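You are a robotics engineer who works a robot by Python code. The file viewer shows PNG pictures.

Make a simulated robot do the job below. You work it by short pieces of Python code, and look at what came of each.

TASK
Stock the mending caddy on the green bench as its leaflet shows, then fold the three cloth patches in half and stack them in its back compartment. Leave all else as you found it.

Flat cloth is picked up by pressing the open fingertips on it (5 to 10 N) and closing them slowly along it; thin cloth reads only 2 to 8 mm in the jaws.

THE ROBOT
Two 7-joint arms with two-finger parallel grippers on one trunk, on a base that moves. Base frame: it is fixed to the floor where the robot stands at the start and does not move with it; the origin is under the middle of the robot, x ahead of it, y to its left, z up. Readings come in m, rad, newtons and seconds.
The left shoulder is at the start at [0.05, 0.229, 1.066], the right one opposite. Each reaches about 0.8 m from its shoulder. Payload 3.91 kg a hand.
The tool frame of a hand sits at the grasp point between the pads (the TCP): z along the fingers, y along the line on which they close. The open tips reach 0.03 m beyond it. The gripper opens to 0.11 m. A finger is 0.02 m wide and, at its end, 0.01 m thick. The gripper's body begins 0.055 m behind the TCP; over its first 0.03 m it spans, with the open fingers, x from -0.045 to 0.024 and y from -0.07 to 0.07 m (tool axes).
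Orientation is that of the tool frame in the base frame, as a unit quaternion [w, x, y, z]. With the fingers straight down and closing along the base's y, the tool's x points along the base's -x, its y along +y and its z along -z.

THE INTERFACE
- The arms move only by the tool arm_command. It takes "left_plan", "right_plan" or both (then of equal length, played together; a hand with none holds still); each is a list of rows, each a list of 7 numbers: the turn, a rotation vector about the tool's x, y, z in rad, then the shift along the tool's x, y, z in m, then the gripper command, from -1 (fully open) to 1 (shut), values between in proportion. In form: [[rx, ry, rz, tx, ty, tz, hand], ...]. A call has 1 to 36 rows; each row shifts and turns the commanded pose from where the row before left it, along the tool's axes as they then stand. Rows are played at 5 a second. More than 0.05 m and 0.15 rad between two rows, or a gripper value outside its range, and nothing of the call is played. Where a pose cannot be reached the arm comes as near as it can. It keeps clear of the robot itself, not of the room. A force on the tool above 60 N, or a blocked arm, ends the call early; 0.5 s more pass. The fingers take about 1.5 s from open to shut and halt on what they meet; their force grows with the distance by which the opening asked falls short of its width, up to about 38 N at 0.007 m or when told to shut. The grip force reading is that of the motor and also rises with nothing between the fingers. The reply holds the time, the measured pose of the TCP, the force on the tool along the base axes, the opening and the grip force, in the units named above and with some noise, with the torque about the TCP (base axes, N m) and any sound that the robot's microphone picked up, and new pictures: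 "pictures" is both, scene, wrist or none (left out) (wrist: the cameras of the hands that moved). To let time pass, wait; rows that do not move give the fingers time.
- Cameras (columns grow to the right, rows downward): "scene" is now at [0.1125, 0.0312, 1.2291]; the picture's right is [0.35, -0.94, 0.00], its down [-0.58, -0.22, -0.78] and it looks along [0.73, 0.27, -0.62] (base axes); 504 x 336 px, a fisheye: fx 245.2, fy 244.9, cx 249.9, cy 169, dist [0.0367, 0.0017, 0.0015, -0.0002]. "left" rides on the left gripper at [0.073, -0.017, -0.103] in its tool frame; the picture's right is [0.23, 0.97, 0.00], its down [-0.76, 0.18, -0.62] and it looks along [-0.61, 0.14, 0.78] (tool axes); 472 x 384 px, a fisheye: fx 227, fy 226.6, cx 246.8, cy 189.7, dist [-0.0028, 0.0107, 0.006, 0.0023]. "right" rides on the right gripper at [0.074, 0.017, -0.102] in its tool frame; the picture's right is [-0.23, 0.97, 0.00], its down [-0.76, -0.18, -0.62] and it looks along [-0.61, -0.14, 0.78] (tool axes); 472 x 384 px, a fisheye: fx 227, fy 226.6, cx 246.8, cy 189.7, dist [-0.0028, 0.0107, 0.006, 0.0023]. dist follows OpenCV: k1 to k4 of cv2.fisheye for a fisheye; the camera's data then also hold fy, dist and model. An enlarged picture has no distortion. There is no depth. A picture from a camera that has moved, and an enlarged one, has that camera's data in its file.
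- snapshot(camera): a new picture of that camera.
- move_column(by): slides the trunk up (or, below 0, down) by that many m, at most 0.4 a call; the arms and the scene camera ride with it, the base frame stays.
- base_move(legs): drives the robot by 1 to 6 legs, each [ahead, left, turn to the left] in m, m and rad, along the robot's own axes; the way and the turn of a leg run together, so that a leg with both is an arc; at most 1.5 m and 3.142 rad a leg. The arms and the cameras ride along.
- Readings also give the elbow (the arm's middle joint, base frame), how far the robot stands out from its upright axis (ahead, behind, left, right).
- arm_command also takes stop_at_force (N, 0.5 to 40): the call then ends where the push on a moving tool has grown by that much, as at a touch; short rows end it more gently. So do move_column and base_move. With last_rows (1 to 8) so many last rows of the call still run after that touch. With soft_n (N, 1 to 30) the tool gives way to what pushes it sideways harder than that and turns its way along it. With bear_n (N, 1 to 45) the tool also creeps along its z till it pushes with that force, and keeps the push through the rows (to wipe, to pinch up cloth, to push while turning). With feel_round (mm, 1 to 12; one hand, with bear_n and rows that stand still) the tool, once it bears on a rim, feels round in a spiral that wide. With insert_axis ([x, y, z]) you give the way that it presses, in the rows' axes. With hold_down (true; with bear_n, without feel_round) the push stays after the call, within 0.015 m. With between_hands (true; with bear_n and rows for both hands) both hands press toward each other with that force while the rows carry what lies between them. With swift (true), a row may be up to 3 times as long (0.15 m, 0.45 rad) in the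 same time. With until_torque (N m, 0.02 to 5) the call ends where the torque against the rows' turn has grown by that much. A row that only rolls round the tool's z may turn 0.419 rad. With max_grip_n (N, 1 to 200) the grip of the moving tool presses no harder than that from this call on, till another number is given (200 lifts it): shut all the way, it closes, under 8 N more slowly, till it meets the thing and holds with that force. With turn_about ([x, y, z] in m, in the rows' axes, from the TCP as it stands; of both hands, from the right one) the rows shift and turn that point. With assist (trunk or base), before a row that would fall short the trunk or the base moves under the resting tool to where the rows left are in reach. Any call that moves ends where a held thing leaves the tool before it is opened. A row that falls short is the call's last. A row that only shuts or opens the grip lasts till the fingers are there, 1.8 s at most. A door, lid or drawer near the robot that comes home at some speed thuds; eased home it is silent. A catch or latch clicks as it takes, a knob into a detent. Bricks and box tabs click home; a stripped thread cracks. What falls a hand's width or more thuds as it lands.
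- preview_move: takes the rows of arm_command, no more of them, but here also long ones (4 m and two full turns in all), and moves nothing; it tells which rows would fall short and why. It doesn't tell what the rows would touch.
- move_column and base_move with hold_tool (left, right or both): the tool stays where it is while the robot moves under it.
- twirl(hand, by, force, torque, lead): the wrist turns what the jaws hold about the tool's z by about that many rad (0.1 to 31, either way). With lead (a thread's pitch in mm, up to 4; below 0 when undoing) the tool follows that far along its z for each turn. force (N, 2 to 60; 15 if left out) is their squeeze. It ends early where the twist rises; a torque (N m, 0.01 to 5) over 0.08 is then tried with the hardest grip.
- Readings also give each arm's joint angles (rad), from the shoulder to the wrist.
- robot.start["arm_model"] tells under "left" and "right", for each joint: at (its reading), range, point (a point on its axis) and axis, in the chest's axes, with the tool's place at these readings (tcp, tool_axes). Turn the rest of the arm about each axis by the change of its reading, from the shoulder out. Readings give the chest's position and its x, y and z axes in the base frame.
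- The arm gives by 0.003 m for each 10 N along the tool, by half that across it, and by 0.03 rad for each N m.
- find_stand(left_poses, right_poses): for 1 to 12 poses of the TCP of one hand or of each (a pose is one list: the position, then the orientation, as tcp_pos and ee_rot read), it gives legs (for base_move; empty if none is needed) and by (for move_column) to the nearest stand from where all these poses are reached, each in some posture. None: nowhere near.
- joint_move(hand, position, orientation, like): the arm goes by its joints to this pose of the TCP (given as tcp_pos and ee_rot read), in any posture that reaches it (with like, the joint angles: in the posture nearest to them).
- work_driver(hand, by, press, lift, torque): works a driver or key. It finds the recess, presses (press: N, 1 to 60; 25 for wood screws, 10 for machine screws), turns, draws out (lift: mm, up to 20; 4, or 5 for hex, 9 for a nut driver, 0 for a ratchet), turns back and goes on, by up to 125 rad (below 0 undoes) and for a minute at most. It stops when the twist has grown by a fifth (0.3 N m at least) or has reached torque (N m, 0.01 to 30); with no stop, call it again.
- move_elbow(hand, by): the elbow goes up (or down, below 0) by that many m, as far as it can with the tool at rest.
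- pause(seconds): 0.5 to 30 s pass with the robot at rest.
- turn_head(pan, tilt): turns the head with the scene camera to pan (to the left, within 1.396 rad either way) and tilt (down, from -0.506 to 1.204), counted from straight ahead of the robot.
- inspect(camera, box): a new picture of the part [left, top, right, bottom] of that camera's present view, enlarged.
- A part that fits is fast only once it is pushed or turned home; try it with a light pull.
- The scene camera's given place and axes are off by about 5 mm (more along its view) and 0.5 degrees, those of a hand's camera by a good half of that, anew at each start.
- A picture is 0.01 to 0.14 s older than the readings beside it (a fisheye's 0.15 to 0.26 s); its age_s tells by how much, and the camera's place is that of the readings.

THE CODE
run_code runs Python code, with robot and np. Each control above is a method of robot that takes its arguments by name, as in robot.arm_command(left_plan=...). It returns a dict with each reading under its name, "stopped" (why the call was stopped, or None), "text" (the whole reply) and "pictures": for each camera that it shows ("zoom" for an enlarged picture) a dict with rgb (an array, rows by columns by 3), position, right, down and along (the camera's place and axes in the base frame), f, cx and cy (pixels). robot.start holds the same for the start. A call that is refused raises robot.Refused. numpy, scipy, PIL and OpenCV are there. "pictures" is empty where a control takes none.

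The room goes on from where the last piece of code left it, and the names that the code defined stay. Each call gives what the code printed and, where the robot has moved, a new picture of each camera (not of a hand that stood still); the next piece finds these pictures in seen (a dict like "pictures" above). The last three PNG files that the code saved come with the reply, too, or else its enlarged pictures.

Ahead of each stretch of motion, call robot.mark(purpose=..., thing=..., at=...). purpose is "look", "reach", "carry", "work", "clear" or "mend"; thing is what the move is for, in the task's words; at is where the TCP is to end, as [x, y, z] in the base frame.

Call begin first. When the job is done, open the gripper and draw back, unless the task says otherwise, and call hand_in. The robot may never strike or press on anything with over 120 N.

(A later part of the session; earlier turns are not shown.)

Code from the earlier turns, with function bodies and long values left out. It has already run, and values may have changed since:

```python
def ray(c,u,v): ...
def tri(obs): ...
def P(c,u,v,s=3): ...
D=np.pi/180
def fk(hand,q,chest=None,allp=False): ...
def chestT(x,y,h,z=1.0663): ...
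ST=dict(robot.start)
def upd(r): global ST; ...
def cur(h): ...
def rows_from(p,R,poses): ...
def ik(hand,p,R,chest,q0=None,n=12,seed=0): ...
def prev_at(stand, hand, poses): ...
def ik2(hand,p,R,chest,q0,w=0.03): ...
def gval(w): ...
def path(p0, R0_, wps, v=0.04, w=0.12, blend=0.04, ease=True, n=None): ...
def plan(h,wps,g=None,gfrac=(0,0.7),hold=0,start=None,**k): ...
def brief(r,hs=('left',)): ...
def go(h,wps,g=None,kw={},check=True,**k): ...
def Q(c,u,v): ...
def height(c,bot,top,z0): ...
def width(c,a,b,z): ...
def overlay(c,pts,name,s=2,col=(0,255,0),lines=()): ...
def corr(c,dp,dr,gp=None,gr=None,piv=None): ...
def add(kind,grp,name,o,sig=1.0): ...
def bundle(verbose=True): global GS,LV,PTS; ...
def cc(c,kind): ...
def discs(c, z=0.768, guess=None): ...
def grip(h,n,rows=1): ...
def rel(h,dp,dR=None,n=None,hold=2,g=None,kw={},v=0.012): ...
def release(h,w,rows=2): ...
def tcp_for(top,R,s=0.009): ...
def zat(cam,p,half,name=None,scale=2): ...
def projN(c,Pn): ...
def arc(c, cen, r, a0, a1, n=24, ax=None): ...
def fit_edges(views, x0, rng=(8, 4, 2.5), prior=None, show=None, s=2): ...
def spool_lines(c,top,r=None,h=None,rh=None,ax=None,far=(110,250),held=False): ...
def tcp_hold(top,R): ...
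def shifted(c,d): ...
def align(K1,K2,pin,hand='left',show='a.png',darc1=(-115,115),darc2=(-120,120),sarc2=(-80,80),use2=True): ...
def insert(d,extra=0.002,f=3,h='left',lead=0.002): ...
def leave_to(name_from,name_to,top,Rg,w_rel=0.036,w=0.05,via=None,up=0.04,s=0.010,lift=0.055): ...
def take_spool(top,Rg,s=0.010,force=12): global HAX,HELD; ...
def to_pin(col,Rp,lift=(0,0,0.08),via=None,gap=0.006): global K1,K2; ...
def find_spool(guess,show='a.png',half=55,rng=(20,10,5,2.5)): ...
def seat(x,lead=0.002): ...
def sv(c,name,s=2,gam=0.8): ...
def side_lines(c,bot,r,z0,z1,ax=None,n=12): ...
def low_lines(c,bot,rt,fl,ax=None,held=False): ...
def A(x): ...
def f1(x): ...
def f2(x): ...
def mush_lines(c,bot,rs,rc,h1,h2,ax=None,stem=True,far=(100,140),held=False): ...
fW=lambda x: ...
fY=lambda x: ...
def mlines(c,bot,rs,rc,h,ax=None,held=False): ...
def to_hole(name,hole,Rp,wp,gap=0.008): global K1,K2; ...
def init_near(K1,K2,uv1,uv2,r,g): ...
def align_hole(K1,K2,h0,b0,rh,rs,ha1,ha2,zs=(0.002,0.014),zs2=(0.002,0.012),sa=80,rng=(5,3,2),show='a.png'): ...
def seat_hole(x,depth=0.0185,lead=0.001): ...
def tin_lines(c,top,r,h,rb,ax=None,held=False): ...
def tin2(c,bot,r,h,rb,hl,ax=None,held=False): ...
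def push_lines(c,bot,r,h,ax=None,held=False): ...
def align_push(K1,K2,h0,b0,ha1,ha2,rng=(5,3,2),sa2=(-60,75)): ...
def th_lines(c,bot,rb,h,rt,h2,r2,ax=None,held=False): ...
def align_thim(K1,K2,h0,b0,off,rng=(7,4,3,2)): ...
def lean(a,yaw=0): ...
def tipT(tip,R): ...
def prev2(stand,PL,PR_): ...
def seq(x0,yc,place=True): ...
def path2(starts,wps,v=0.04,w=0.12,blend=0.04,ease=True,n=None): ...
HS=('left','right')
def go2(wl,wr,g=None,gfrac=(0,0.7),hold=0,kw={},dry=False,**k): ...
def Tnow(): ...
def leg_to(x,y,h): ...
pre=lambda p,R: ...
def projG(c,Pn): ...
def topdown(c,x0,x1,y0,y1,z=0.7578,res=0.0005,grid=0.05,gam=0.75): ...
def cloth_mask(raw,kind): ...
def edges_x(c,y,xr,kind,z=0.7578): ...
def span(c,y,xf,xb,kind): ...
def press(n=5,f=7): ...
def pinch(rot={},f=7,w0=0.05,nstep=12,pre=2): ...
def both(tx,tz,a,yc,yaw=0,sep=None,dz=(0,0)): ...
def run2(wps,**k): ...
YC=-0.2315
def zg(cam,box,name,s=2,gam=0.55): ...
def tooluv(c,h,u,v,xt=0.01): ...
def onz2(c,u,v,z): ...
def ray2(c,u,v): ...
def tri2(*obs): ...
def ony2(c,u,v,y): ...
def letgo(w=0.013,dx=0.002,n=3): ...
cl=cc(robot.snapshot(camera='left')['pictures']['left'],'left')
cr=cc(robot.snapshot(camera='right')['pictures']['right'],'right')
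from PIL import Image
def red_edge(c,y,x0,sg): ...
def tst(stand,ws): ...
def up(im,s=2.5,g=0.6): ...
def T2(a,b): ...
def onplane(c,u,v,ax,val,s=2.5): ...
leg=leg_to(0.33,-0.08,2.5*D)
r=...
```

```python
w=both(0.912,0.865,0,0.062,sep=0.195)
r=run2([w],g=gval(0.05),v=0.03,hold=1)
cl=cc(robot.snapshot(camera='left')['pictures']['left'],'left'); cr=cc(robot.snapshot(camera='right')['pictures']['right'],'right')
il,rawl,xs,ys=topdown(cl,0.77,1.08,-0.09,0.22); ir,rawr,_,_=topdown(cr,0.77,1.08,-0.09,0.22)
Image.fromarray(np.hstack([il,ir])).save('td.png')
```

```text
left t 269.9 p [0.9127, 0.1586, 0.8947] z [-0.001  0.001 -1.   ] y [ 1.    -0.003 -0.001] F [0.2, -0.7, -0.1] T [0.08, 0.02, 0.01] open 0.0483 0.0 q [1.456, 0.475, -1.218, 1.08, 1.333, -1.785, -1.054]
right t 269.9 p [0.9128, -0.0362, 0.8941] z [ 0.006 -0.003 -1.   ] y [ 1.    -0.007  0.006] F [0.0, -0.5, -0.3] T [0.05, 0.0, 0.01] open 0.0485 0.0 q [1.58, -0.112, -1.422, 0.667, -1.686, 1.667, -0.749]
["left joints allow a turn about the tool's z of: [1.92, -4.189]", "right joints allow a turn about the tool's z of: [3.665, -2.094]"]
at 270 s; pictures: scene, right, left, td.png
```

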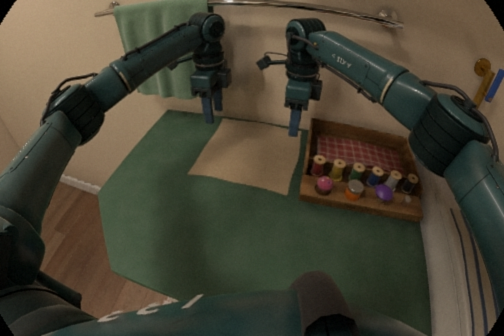

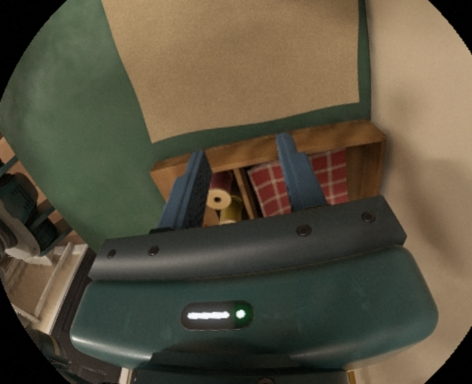

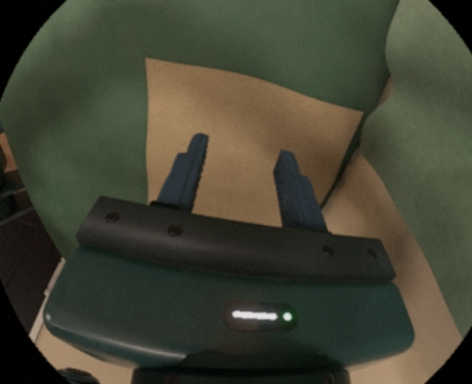

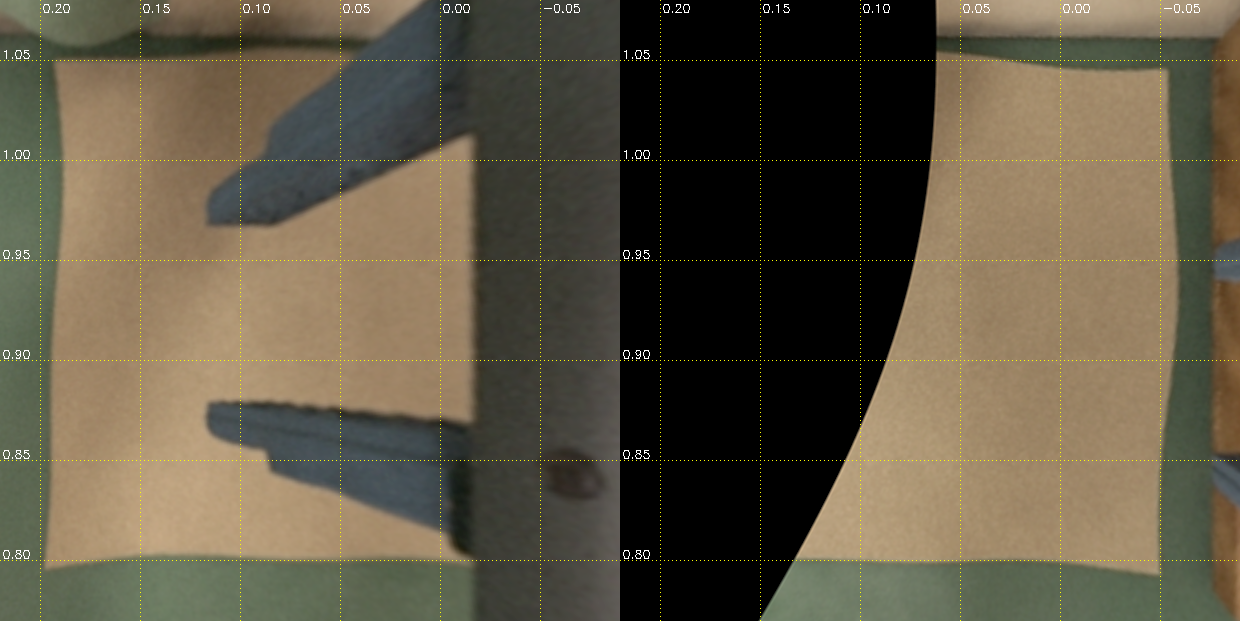

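```python
print(span(cl,0.16,0.8015,1.051,'beige'),span(cr,-0.028,0.795,1.0455,'beige'))
Rr=lean(0,-1.6)
pL=np.array([0.9262,0.161,0.7938]); pR=np.array([0.9207,-0.029,0.7945])
r=go2([(pL+[-0.002,0,0.025],Rr),(pL,Rr)],[(pR+[-0.002,0,0.025],Rr),(pR,Rr)],v=0.018,kw=dict(max_grip_n=200))
r=press(6,7)
```

```text
[0.8008 1.0523] [0.7953 1.0458]
left t 271.9 p [0.9268, 0.1608, 0.7937] z [-0.001  0.001 -1.   ] y [ 1.    -0.028 -0.001] F [-0.4, -0.8, 0.2] T [0.1, -0.04, 0.0] open 0.0483 0.1 q [1.325, 0.424, -1.286, 0.946, 1.283, -1.587, -1.154]
right t 271.9 p [0.9202, -0.0292, 0.7944] z [-0.008  0.006 -1.   ] y [ 1.    -0.025 -0.009] F [0.4, -0.1, 0.2] T [0.0, 0.05, 0.01] open 0.0485 0.0 q [1.428, -0.218, -1.482, 0.443, -1.73, 1.499, -0.845]
["left joints allow a turn about the tool's z of: [1.745, -4.189]", "right joints allow a turn about the tool's z of: [3.84, -2.094]"]
left t 273.2 p [0.9268, 0.1608, 0.7928] z [ 0.001  0.004 -1.   ] y [ 1.    -0.031  0.001] F [-0.7, 0.7, 7.8] T [0.14, 0.04, 0.01] open 0.0483 0.1 q [1.321, 0.422, -1.285, 0.942, 1.278, -1.581, -1.155]
right t 273.2 p [0.9199, -0.0292, 0.7928] z [-0.001  0.004 -1.   ] y [ 1.    -0.025 -0.001] F [0.0, -0.5, 6.5] T [-0.04, -0.04, 0.01] open 0.0485 0.0 q [1.424, -0.218, -1.485, 0.443, -1.733, 1.491, -0.843]
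["left joints allow a turn about the tool's z of: [1.745, -4.189]", "right joints allow a turn about the tool's z of: [3.84, -2.094]"]
at 273 s; pictures: scene, right, left
```

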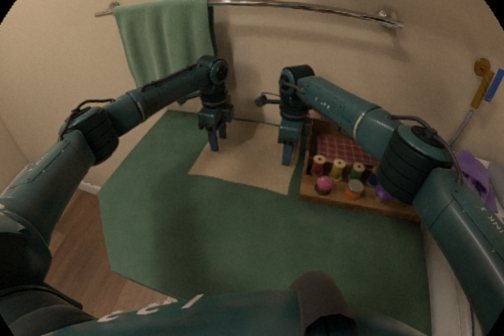

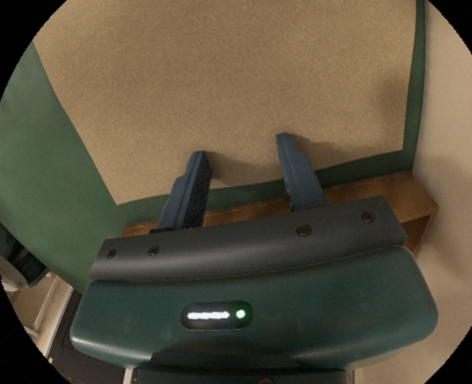

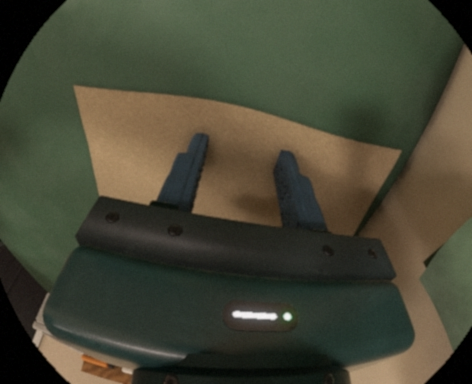

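```python
robot.mark(purpose='work',thing='beige cloth patch',at=[0.927,0.161,0.793])
r=pinch(rot={'right':[0,-0.002,0]},nstep=6,w0=0.0485)
zl=zg('left',[170,70,330,200],'a_l.png',2,0.75)
zr=zg('right',[160,90,320,220],'a_r.png',2,0.75)
```

```text
left t 276.6 p [0.9264, 0.1606, 0.7928] z [ 0.003  0.003 -1.   ] y [ 1.    -0.028  0.003] F [0.2, 0.3, 6.6] T [0.16, 0.01, 0.01] open 0.0023 32.1 q [1.319, 0.426, -1.283, 0.951, 1.276, -1.581, -1.15]
right t 276.6 p [0.9199, -0.0281, 0.7926] z [ 0.001 -0.001 -1.   ] y [ 1.    -0.023  0.001] F [0.4, -0.4, 6.5] T [-0.03, 0.02, 0.01] open 0.0023 38.2 q [1.424, -0.22, -1.491, 0.447, -1.737, 1.491, -0.838]
["left joints allow a turn about the tool's z of: [1.745, -4.189]", "right joints allow a turn about the tool's z of: [3.84, -2.094]"]
at 277 s; pictures: scene, right, left, a_l.png, a_r.png
```

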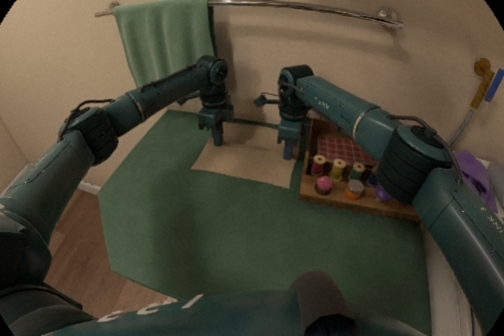

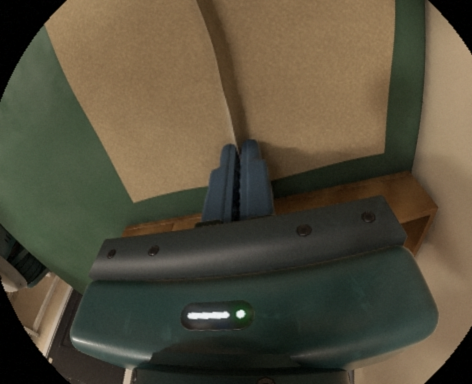

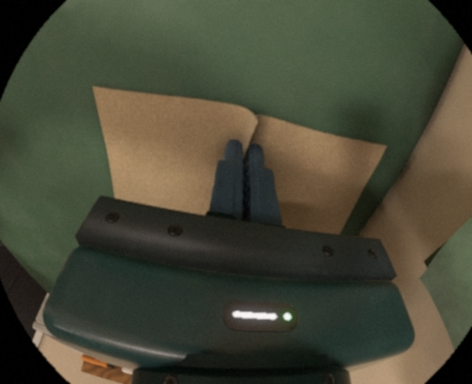

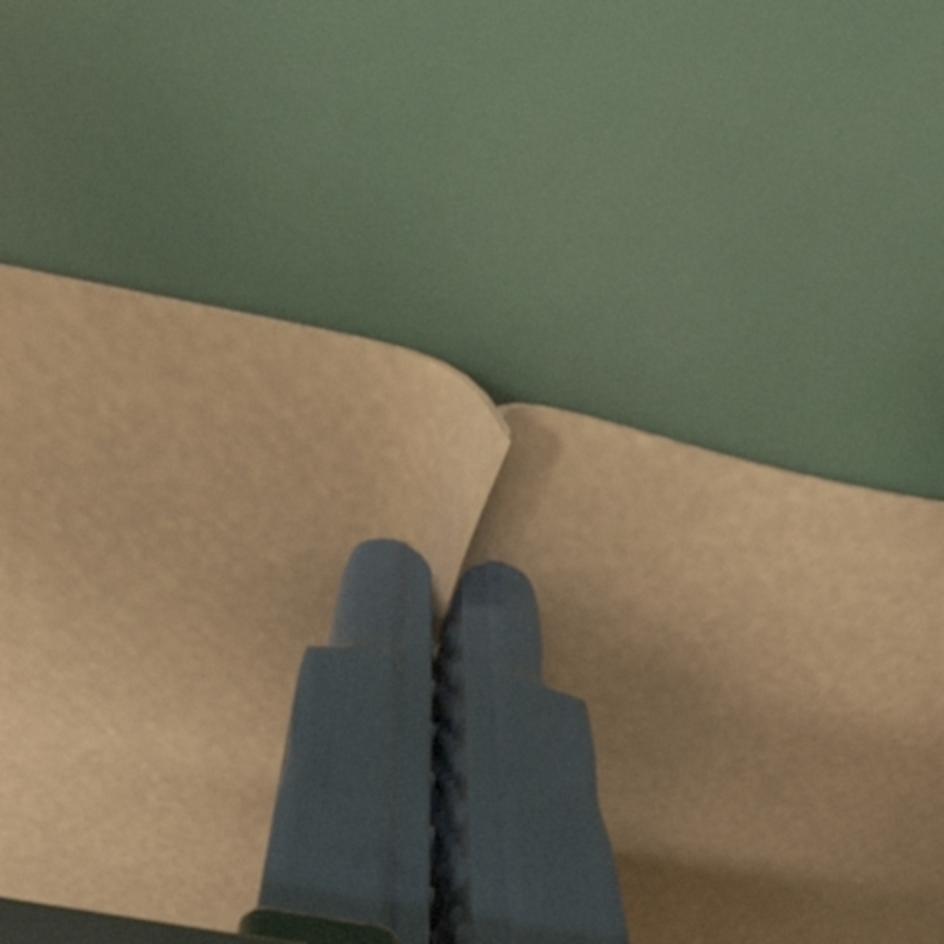

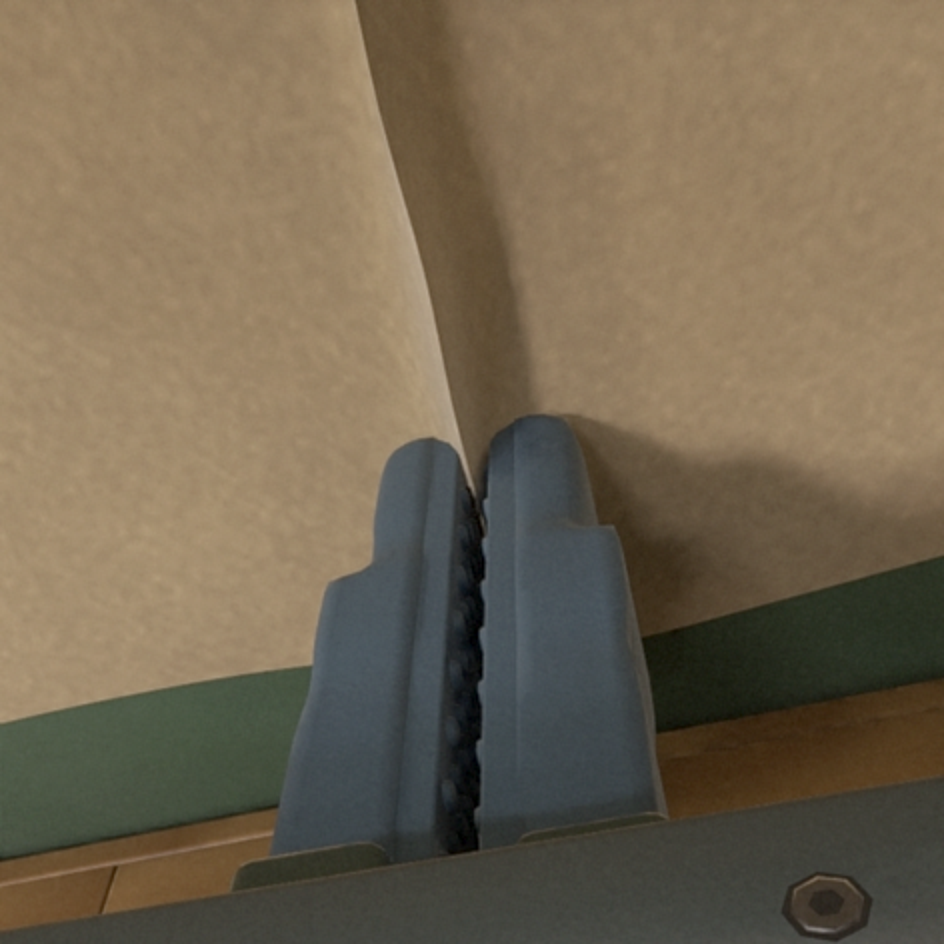

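```python
pl_,pr_=cur('left')[0],cur('right')[0]; SEP=float(np.linalg.norm((pl_-pr_)[:2]))-0.0005; cm=(pl_+pr_)/2; yw=-np.degrees(np.arctan2(pl_[0]-pr_[0],pl_[1]-pr_[1])); print(SEP,cm,yw)
dz=(0,0)
w=both(cm[0]+0.004,0.95,15,cm[1]-0.012,yaw=yw*0.8)
robot.mark(purpose='work',thing='beige cloth patch',at=[float(a) for a in w[0][0]])
r=run2([both(cm[0],0.872,5,cm[1],yaw=yw),w],v=0.018,hold=1)
zs=zat('scene',(0.93,0.05,0.88),60,'a_s.png',2)
zl=zg('left',[150,50,310,210],'a_l.png',2,0.75)
```

```text
0.1883119169967828 [0.9232 0.0663 0.7927] -1.972842466036827
left t 279.8 p [0.9224, 0.1493, 0.9749] z [ 0.261 -0.012 -0.965] y [ 0.965 -0.03   0.261] F [-0.1, -1.1, 0.6] T [0.02, 0.04, 0.01] open 0.0023 32.0 q [1.546, 0.546, -1.168, 1.278, 1.279, -1.719, -0.983]
right t 279.8 p [0.9174, -0.0409, 0.9749] z [ 0.254 -0.003 -0.967] y [ 0.967 -0.032  0.254] F [0.4, 0.8, -1.2] T [0.01, 0.04, 0.02] open 0.0023 38.0 q [1.716, 0.012, -1.435, 0.962, -1.747, 1.628, -0.56]
["left joints allow a turn about the tool's z of: [1.92, -4.014]", "right joints allow a turn about the tool's z of: [3.665, -2.443]"]
at 280 s; pictures: scene, right, left, a_s.png, a_l.png
```

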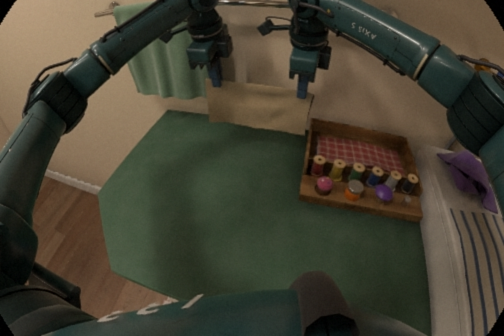

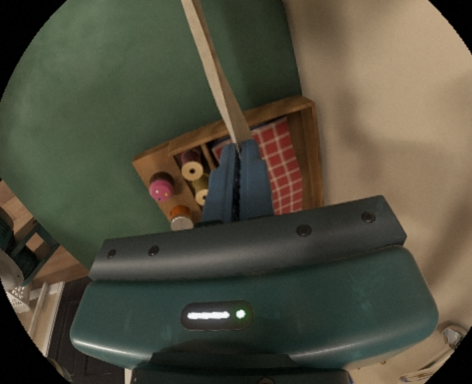

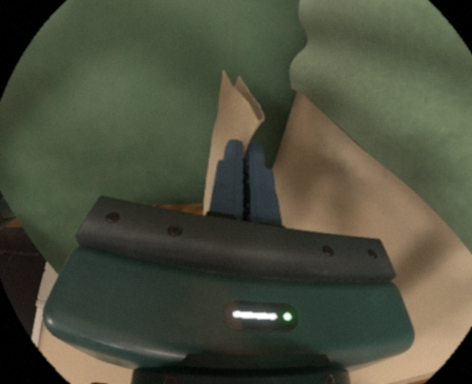

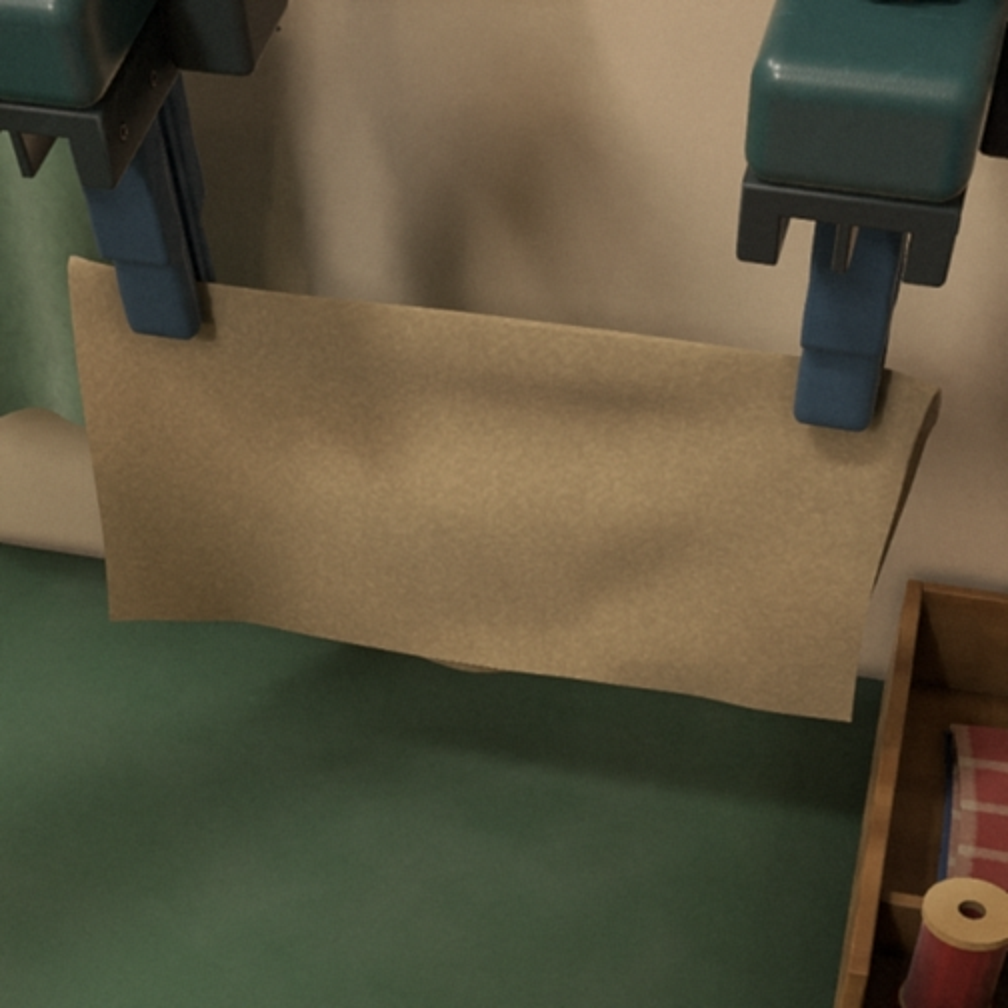

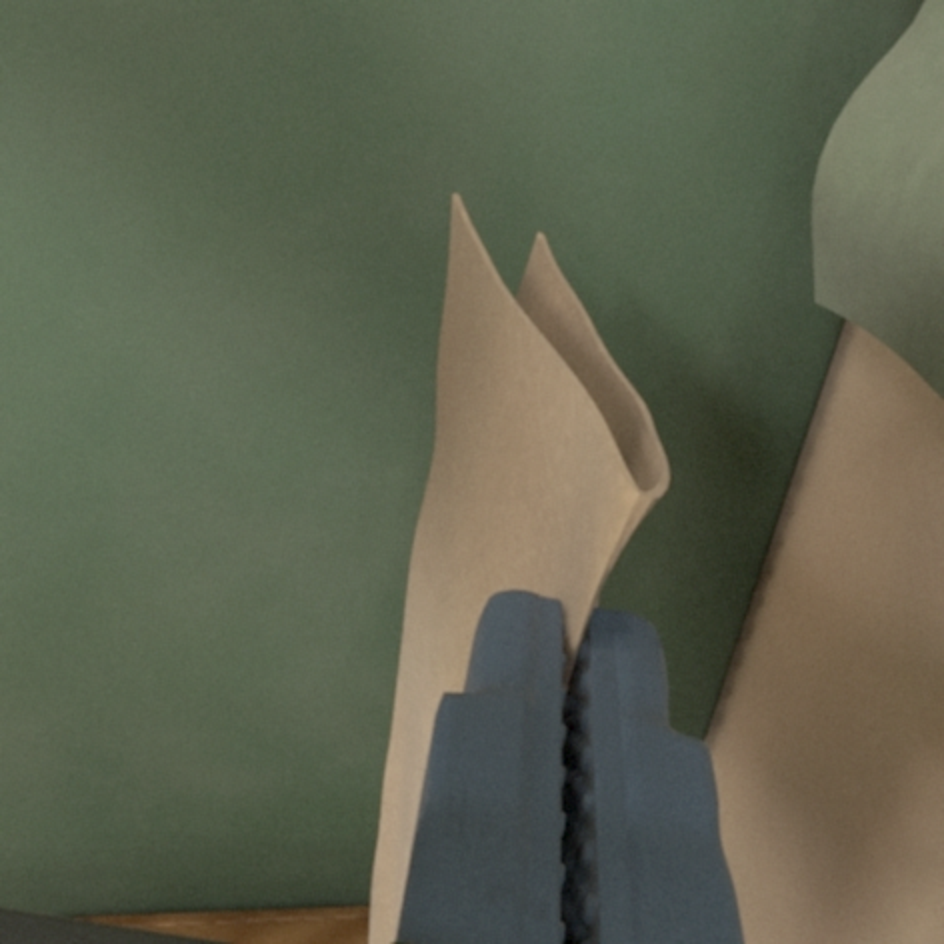

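```python
print('near L',tri2((zl,456,194),(zs,111,619)),'tips',cur('left')[0]+0.03*cur('left')[1][:,2])
path=[both(0.945,0.955,25,-0.12,yaw=-0.5),both(0.975,0.953,33,YC),both(1.015,0.925,38,YC),both(1.036,0.897,38,YC)]
sw=[(1.040,0.882,38),(1.015,0.869,36),(0.991,0.856,32),(0.962,0.834,24),(0.941,0.816,17),(0.925,0.798,10),(0.9175,0.7835,4)]
t=tst((*ST['chest position'][:2],Tnow()[1],ST['chest position'][2]),path+[both(a,b,c,YC) for a,b,c in sw]); print(t)
if t=='OK':
    robot.mark(purpose='carry',thing='beige cloth patch',at=[float(a) for a in both(0.9175,0.7835,4,YC)[0][0]])
    r=run2(path,v=0.022,hold=2)
    zl=zat('left',(1.03,-0.12,0.82),80,'a_l.png',2)
    zs=zat('scene',(1.0,-0.23,0.80),60,'a_s.png',2)
```

```text
near L (array([0.9314, 0.183 , 0.8275]), [0.0002, 0.0002]) tips [0.9302 0.1489 0.9459]
OK
left t 284.5 p [1.019, -0.1368, 0.9198] z [ 0.612  0.003 -0.791] y [0.791 0.005 0.612] F [0.0, -0.3, 0.3] T [0.0, 0.03, 0.01] open 0.0023 32.3 q [1.548, -0.349, -1.318, 0.398, 0.878, -1.155, -0.798]
right t 284.5 p [1.019, -0.3255, 0.9205] z [ 0.614  0.    -0.789] y [0.789 0.006 0.614] F [-0.6, 0.9, -2.7] T [-0.09, -0.24, -0.03] open 0.0023 38.2 q [1.527, 0.702, -1.436, 1.278, -2.033, 1.127, -0.89]
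["left joints allow a turn about the tool's z of: [2.269, -3.84]", "right joints allow a turn about the tool's z of: [4.363, -2.094]"]
at 285 s; pictures: scene, right, left, a_l.png, a_s.png
```

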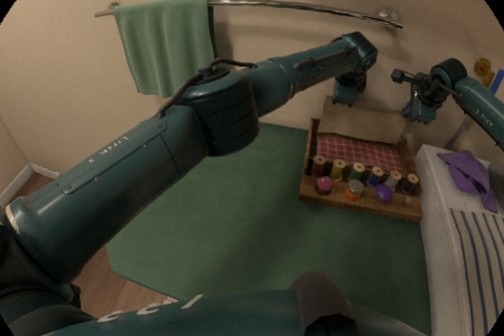

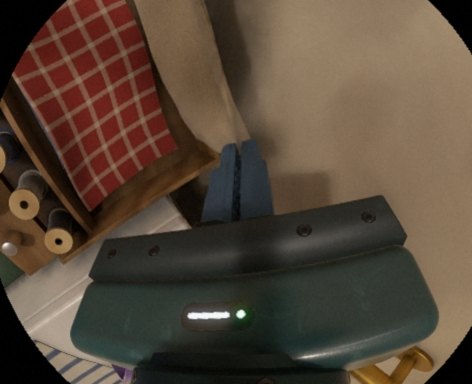

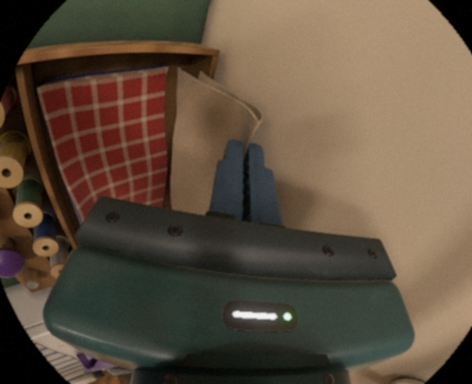

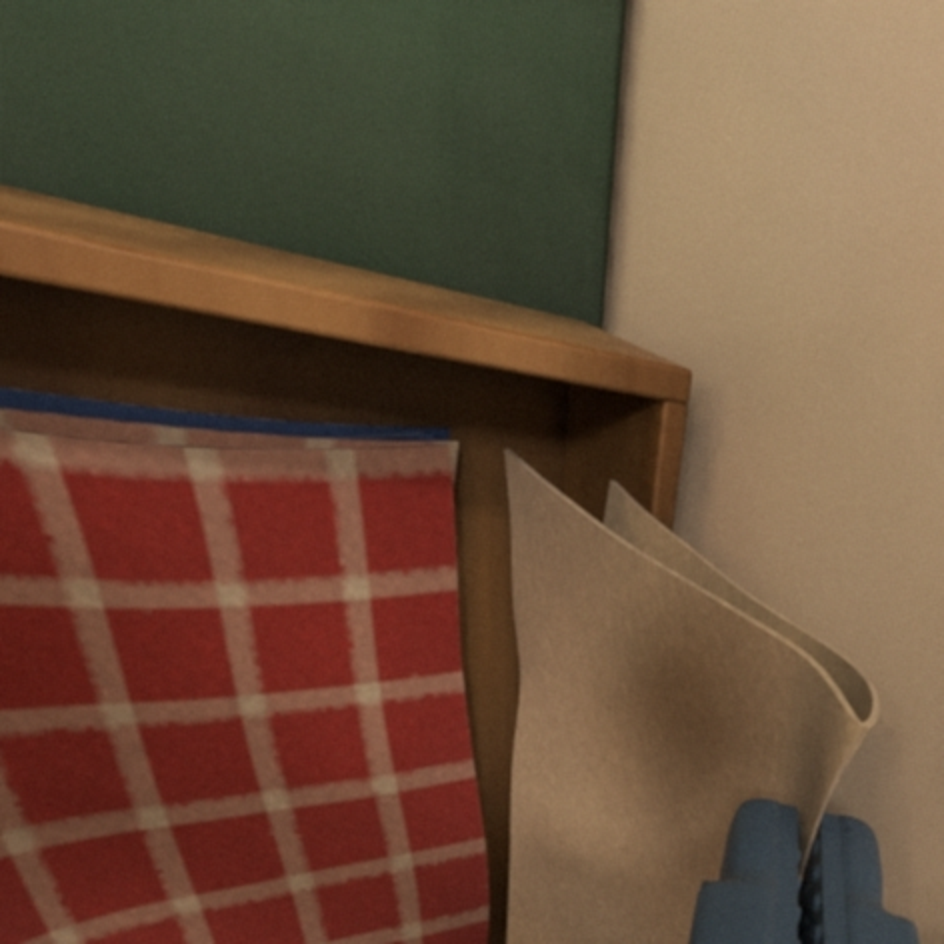

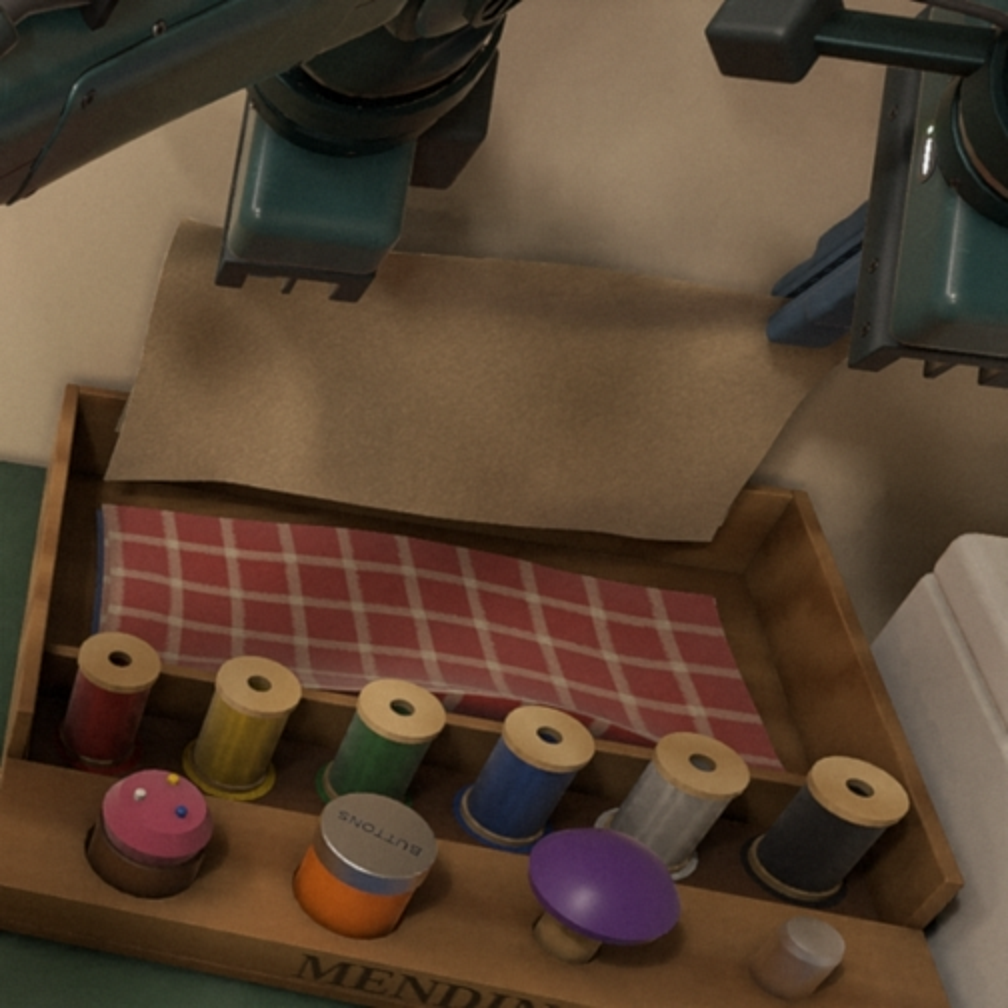

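```python
print('near L',tri2((zl,505,450),(zs,104,480)),'far L',tri2((zl,612,481),(zs,114,431)))
r=run2([both(a,b,c,YC) for a,b,c in sw],v=0.0105,w=0.07,blend=0.005)
zl=zat('left',(0.97,-0.12,0.77),100,'a_l.png',2)
zr=zat('right',(0.97,-0.32,0.77),110,'a_r.png',2)
zs=zat('scene',(0.97,-0.23,0.78),60,'a_s.png',2)
```

```text
near L (array([ 1.035 , -0.1033,  0.7764]), [0.0004, 0.0004]) far L (array([ 1.0541, -0.104 ,  0.7898]), [0.0002, 0.0002])
left t 288.7 p [0.9157, -0.1374, 0.8136] z [ 0.071  0.003 -0.997] y [ 0.997 -0.002  0.071] F [-0.2, -0.3, 0.6] T [0.03, -0.05, 0.0] open 0.0023 31.0 q [1.417, -0.367, -1.279, 0.365, 1.15, -1.503, -0.902]
right t 288.7 p [0.9159, -0.3247, 0.8137] z [ 0.072  0.001 -0.997] y [ 0.997 -0.     0.072] F [0.0, 0.2, -0.2] T [-0.03, -0.06, 0.01] open 0.0023 37.8 q [1.435, 0.698, -1.499, 1.267, -1.707, 1.464, -0.956]
["left joints allow a turn about the tool's z of: [2.094, -3.84]", "right joints allow a turn about the tool's z of: [4.014, -1.92]"]
at 289 s; pictures: scene, right, left, a_l.png, a_r.png, a_s.png
```

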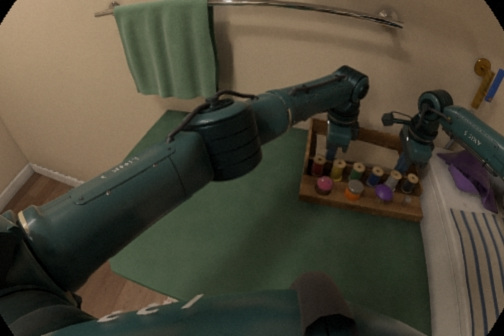

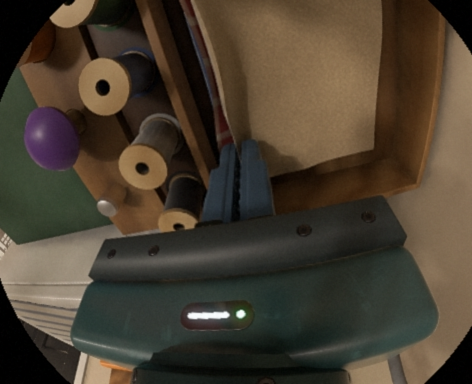

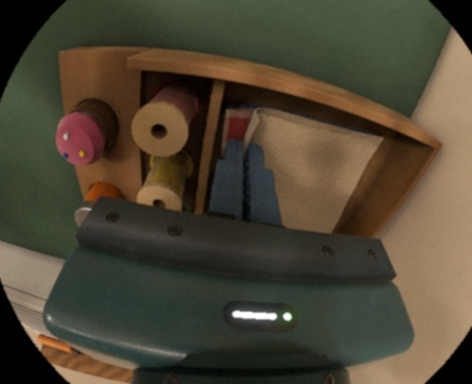

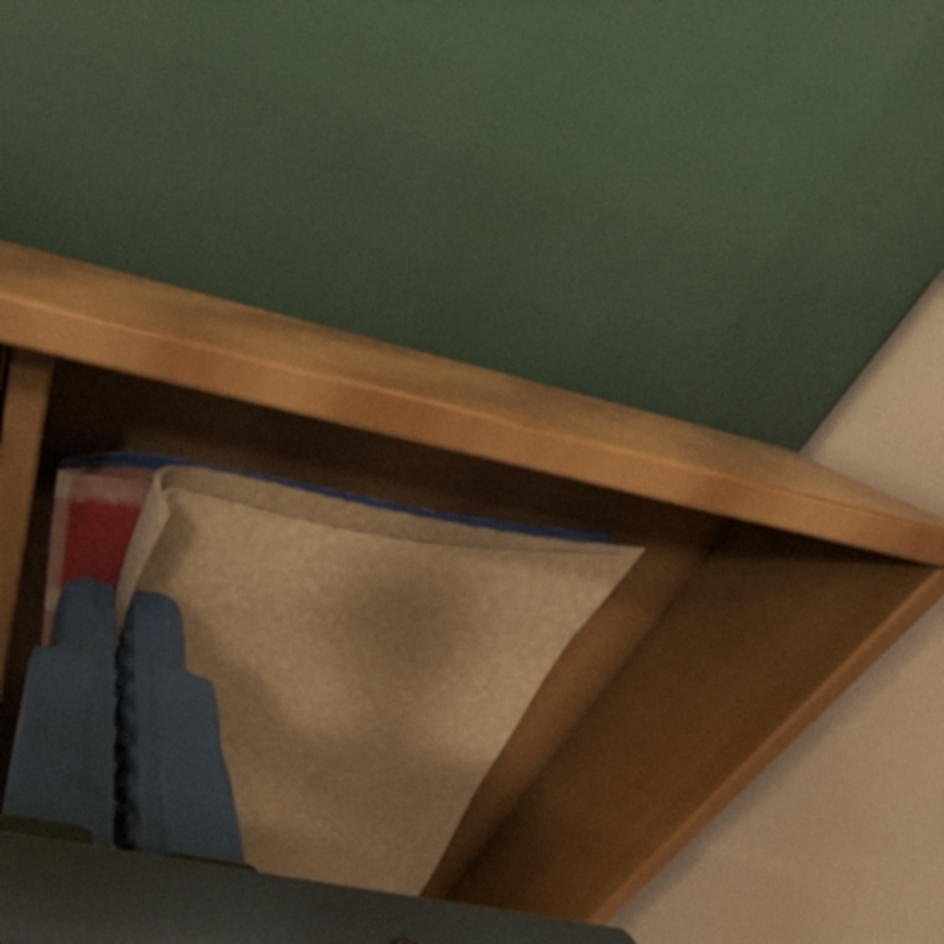

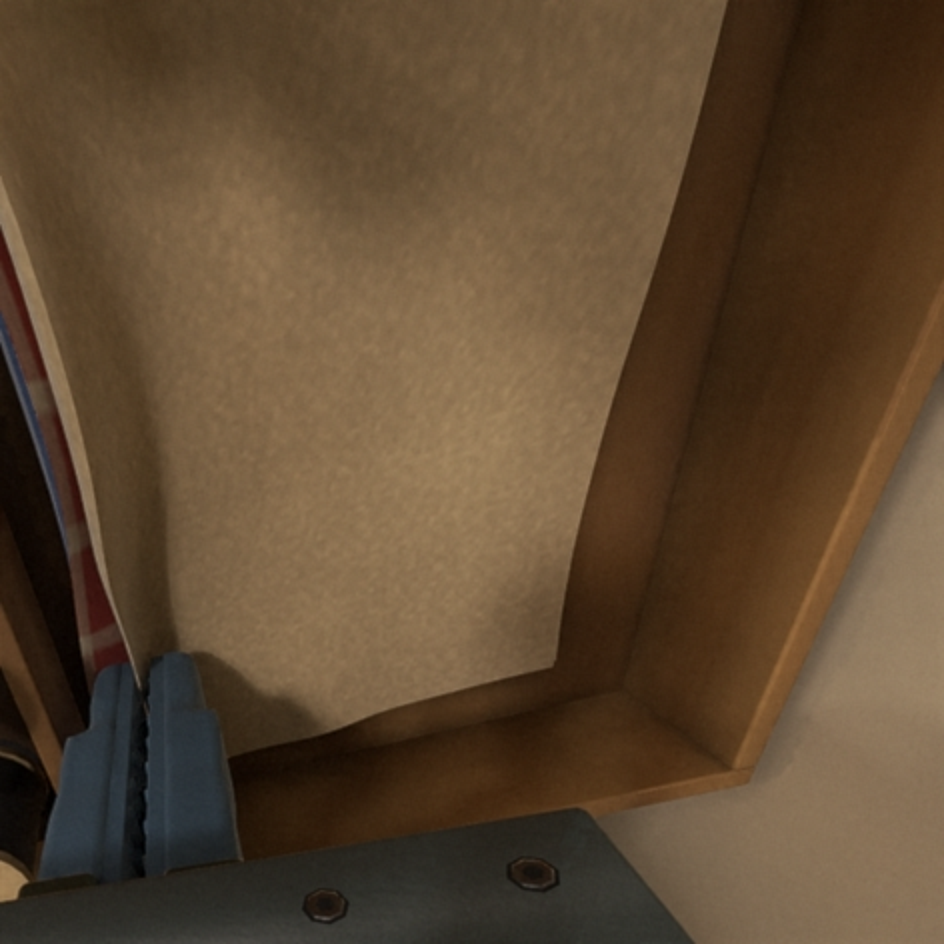

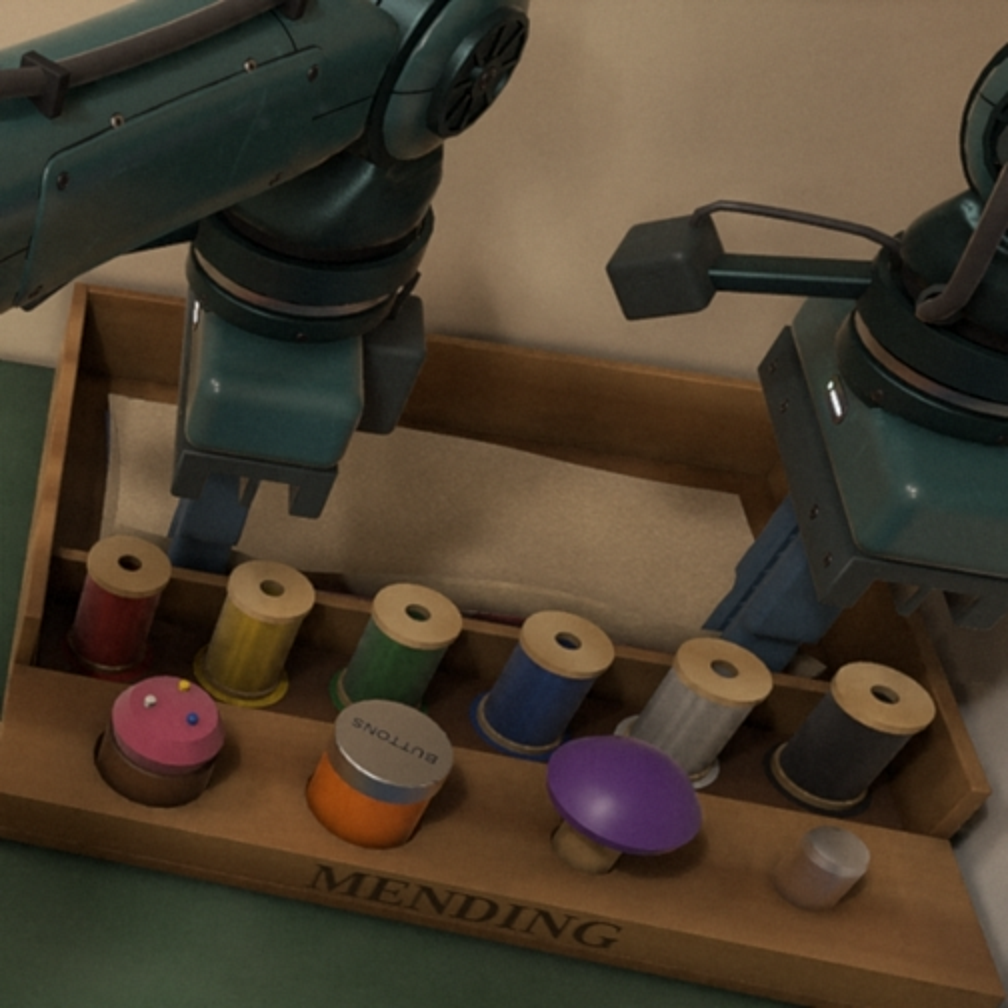

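```python
w=both(0.90,0.885,4,YC)
robot.mark(purpose='clear',thing='beige cloth patch',at=[float(a) for a in w[0][0]])
letgo()
r=run2([both(0.92,0.83,4,YC),w],v=0.018)
zl=zat('left',(0.97,-0.14,0.77),90,'a_l.png',2)
zr=zat('right',(0.97,-0.30,0.77),100,'a_r.png',2)
zs=zat('scene',(0.97,-0.23,0.78),60,'a_s.png',2)
```

```text
left t 289.4 p [0.9169, -0.1368, 0.8139] z [ 0.071  0.003 -0.997] y [ 0.997 -0.002  0.071] F [-0.1, 0.0, 0.2] T [0.01, -0.01, -0.01] open 0.0131 0.0 q [1.422, -0.375, -1.278, 0.34, 1.152, -1.499, -0.915]
right t 289.4 p [0.9175, -0.3254, 0.8136] z [ 0.072  0.001 -0.997] y [ 0.997 -0.     0.072] F [-0.2, 0.2, -0.2] T [-0.04, -0.03, 0.0] open 0.0131 0.1 q [1.435, 0.695, -1.499, 1.257, -1.707, 1.463, -0.963]
["left joints allow a turn about the tool's z of: [2.094, -3.84]", "right joints allow a turn about the tool's z of: [4.014, -1.92]"]
left t 291.6 p [0.898, -0.1368, 0.9146] z [ 0.071  0.003 -0.997] y [ 0.998 -0.     0.071] F [0.4, -0.6, 0.2] T [0.08, 0.06, 0.01] open 0.0131 0.1 q [1.538, -0.262, -1.187, 0.639, 1.178, -1.726, -0.764]
right t 291.6 p [0.8976, -0.3257, 0.9152] z [ 0.073  0.    -0.997] y [0.997 0.    0.073] F [-0.2, 0.1, -0.3] T [-0.02, -0.03, 0.01] open 0.0131 0.1 q [1.592, 0.747, -1.433, 1.372, -1.632, 1.665, -0.911]
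["left joints allow a turn about the tool's z of: [2.269, -3.84]", "right joints allow a turn about the tool's z of: [3.84, -2.094]"]
at 292 s; pictures: scene, right, left, a_l.png, a_r.png, a_s.png
```

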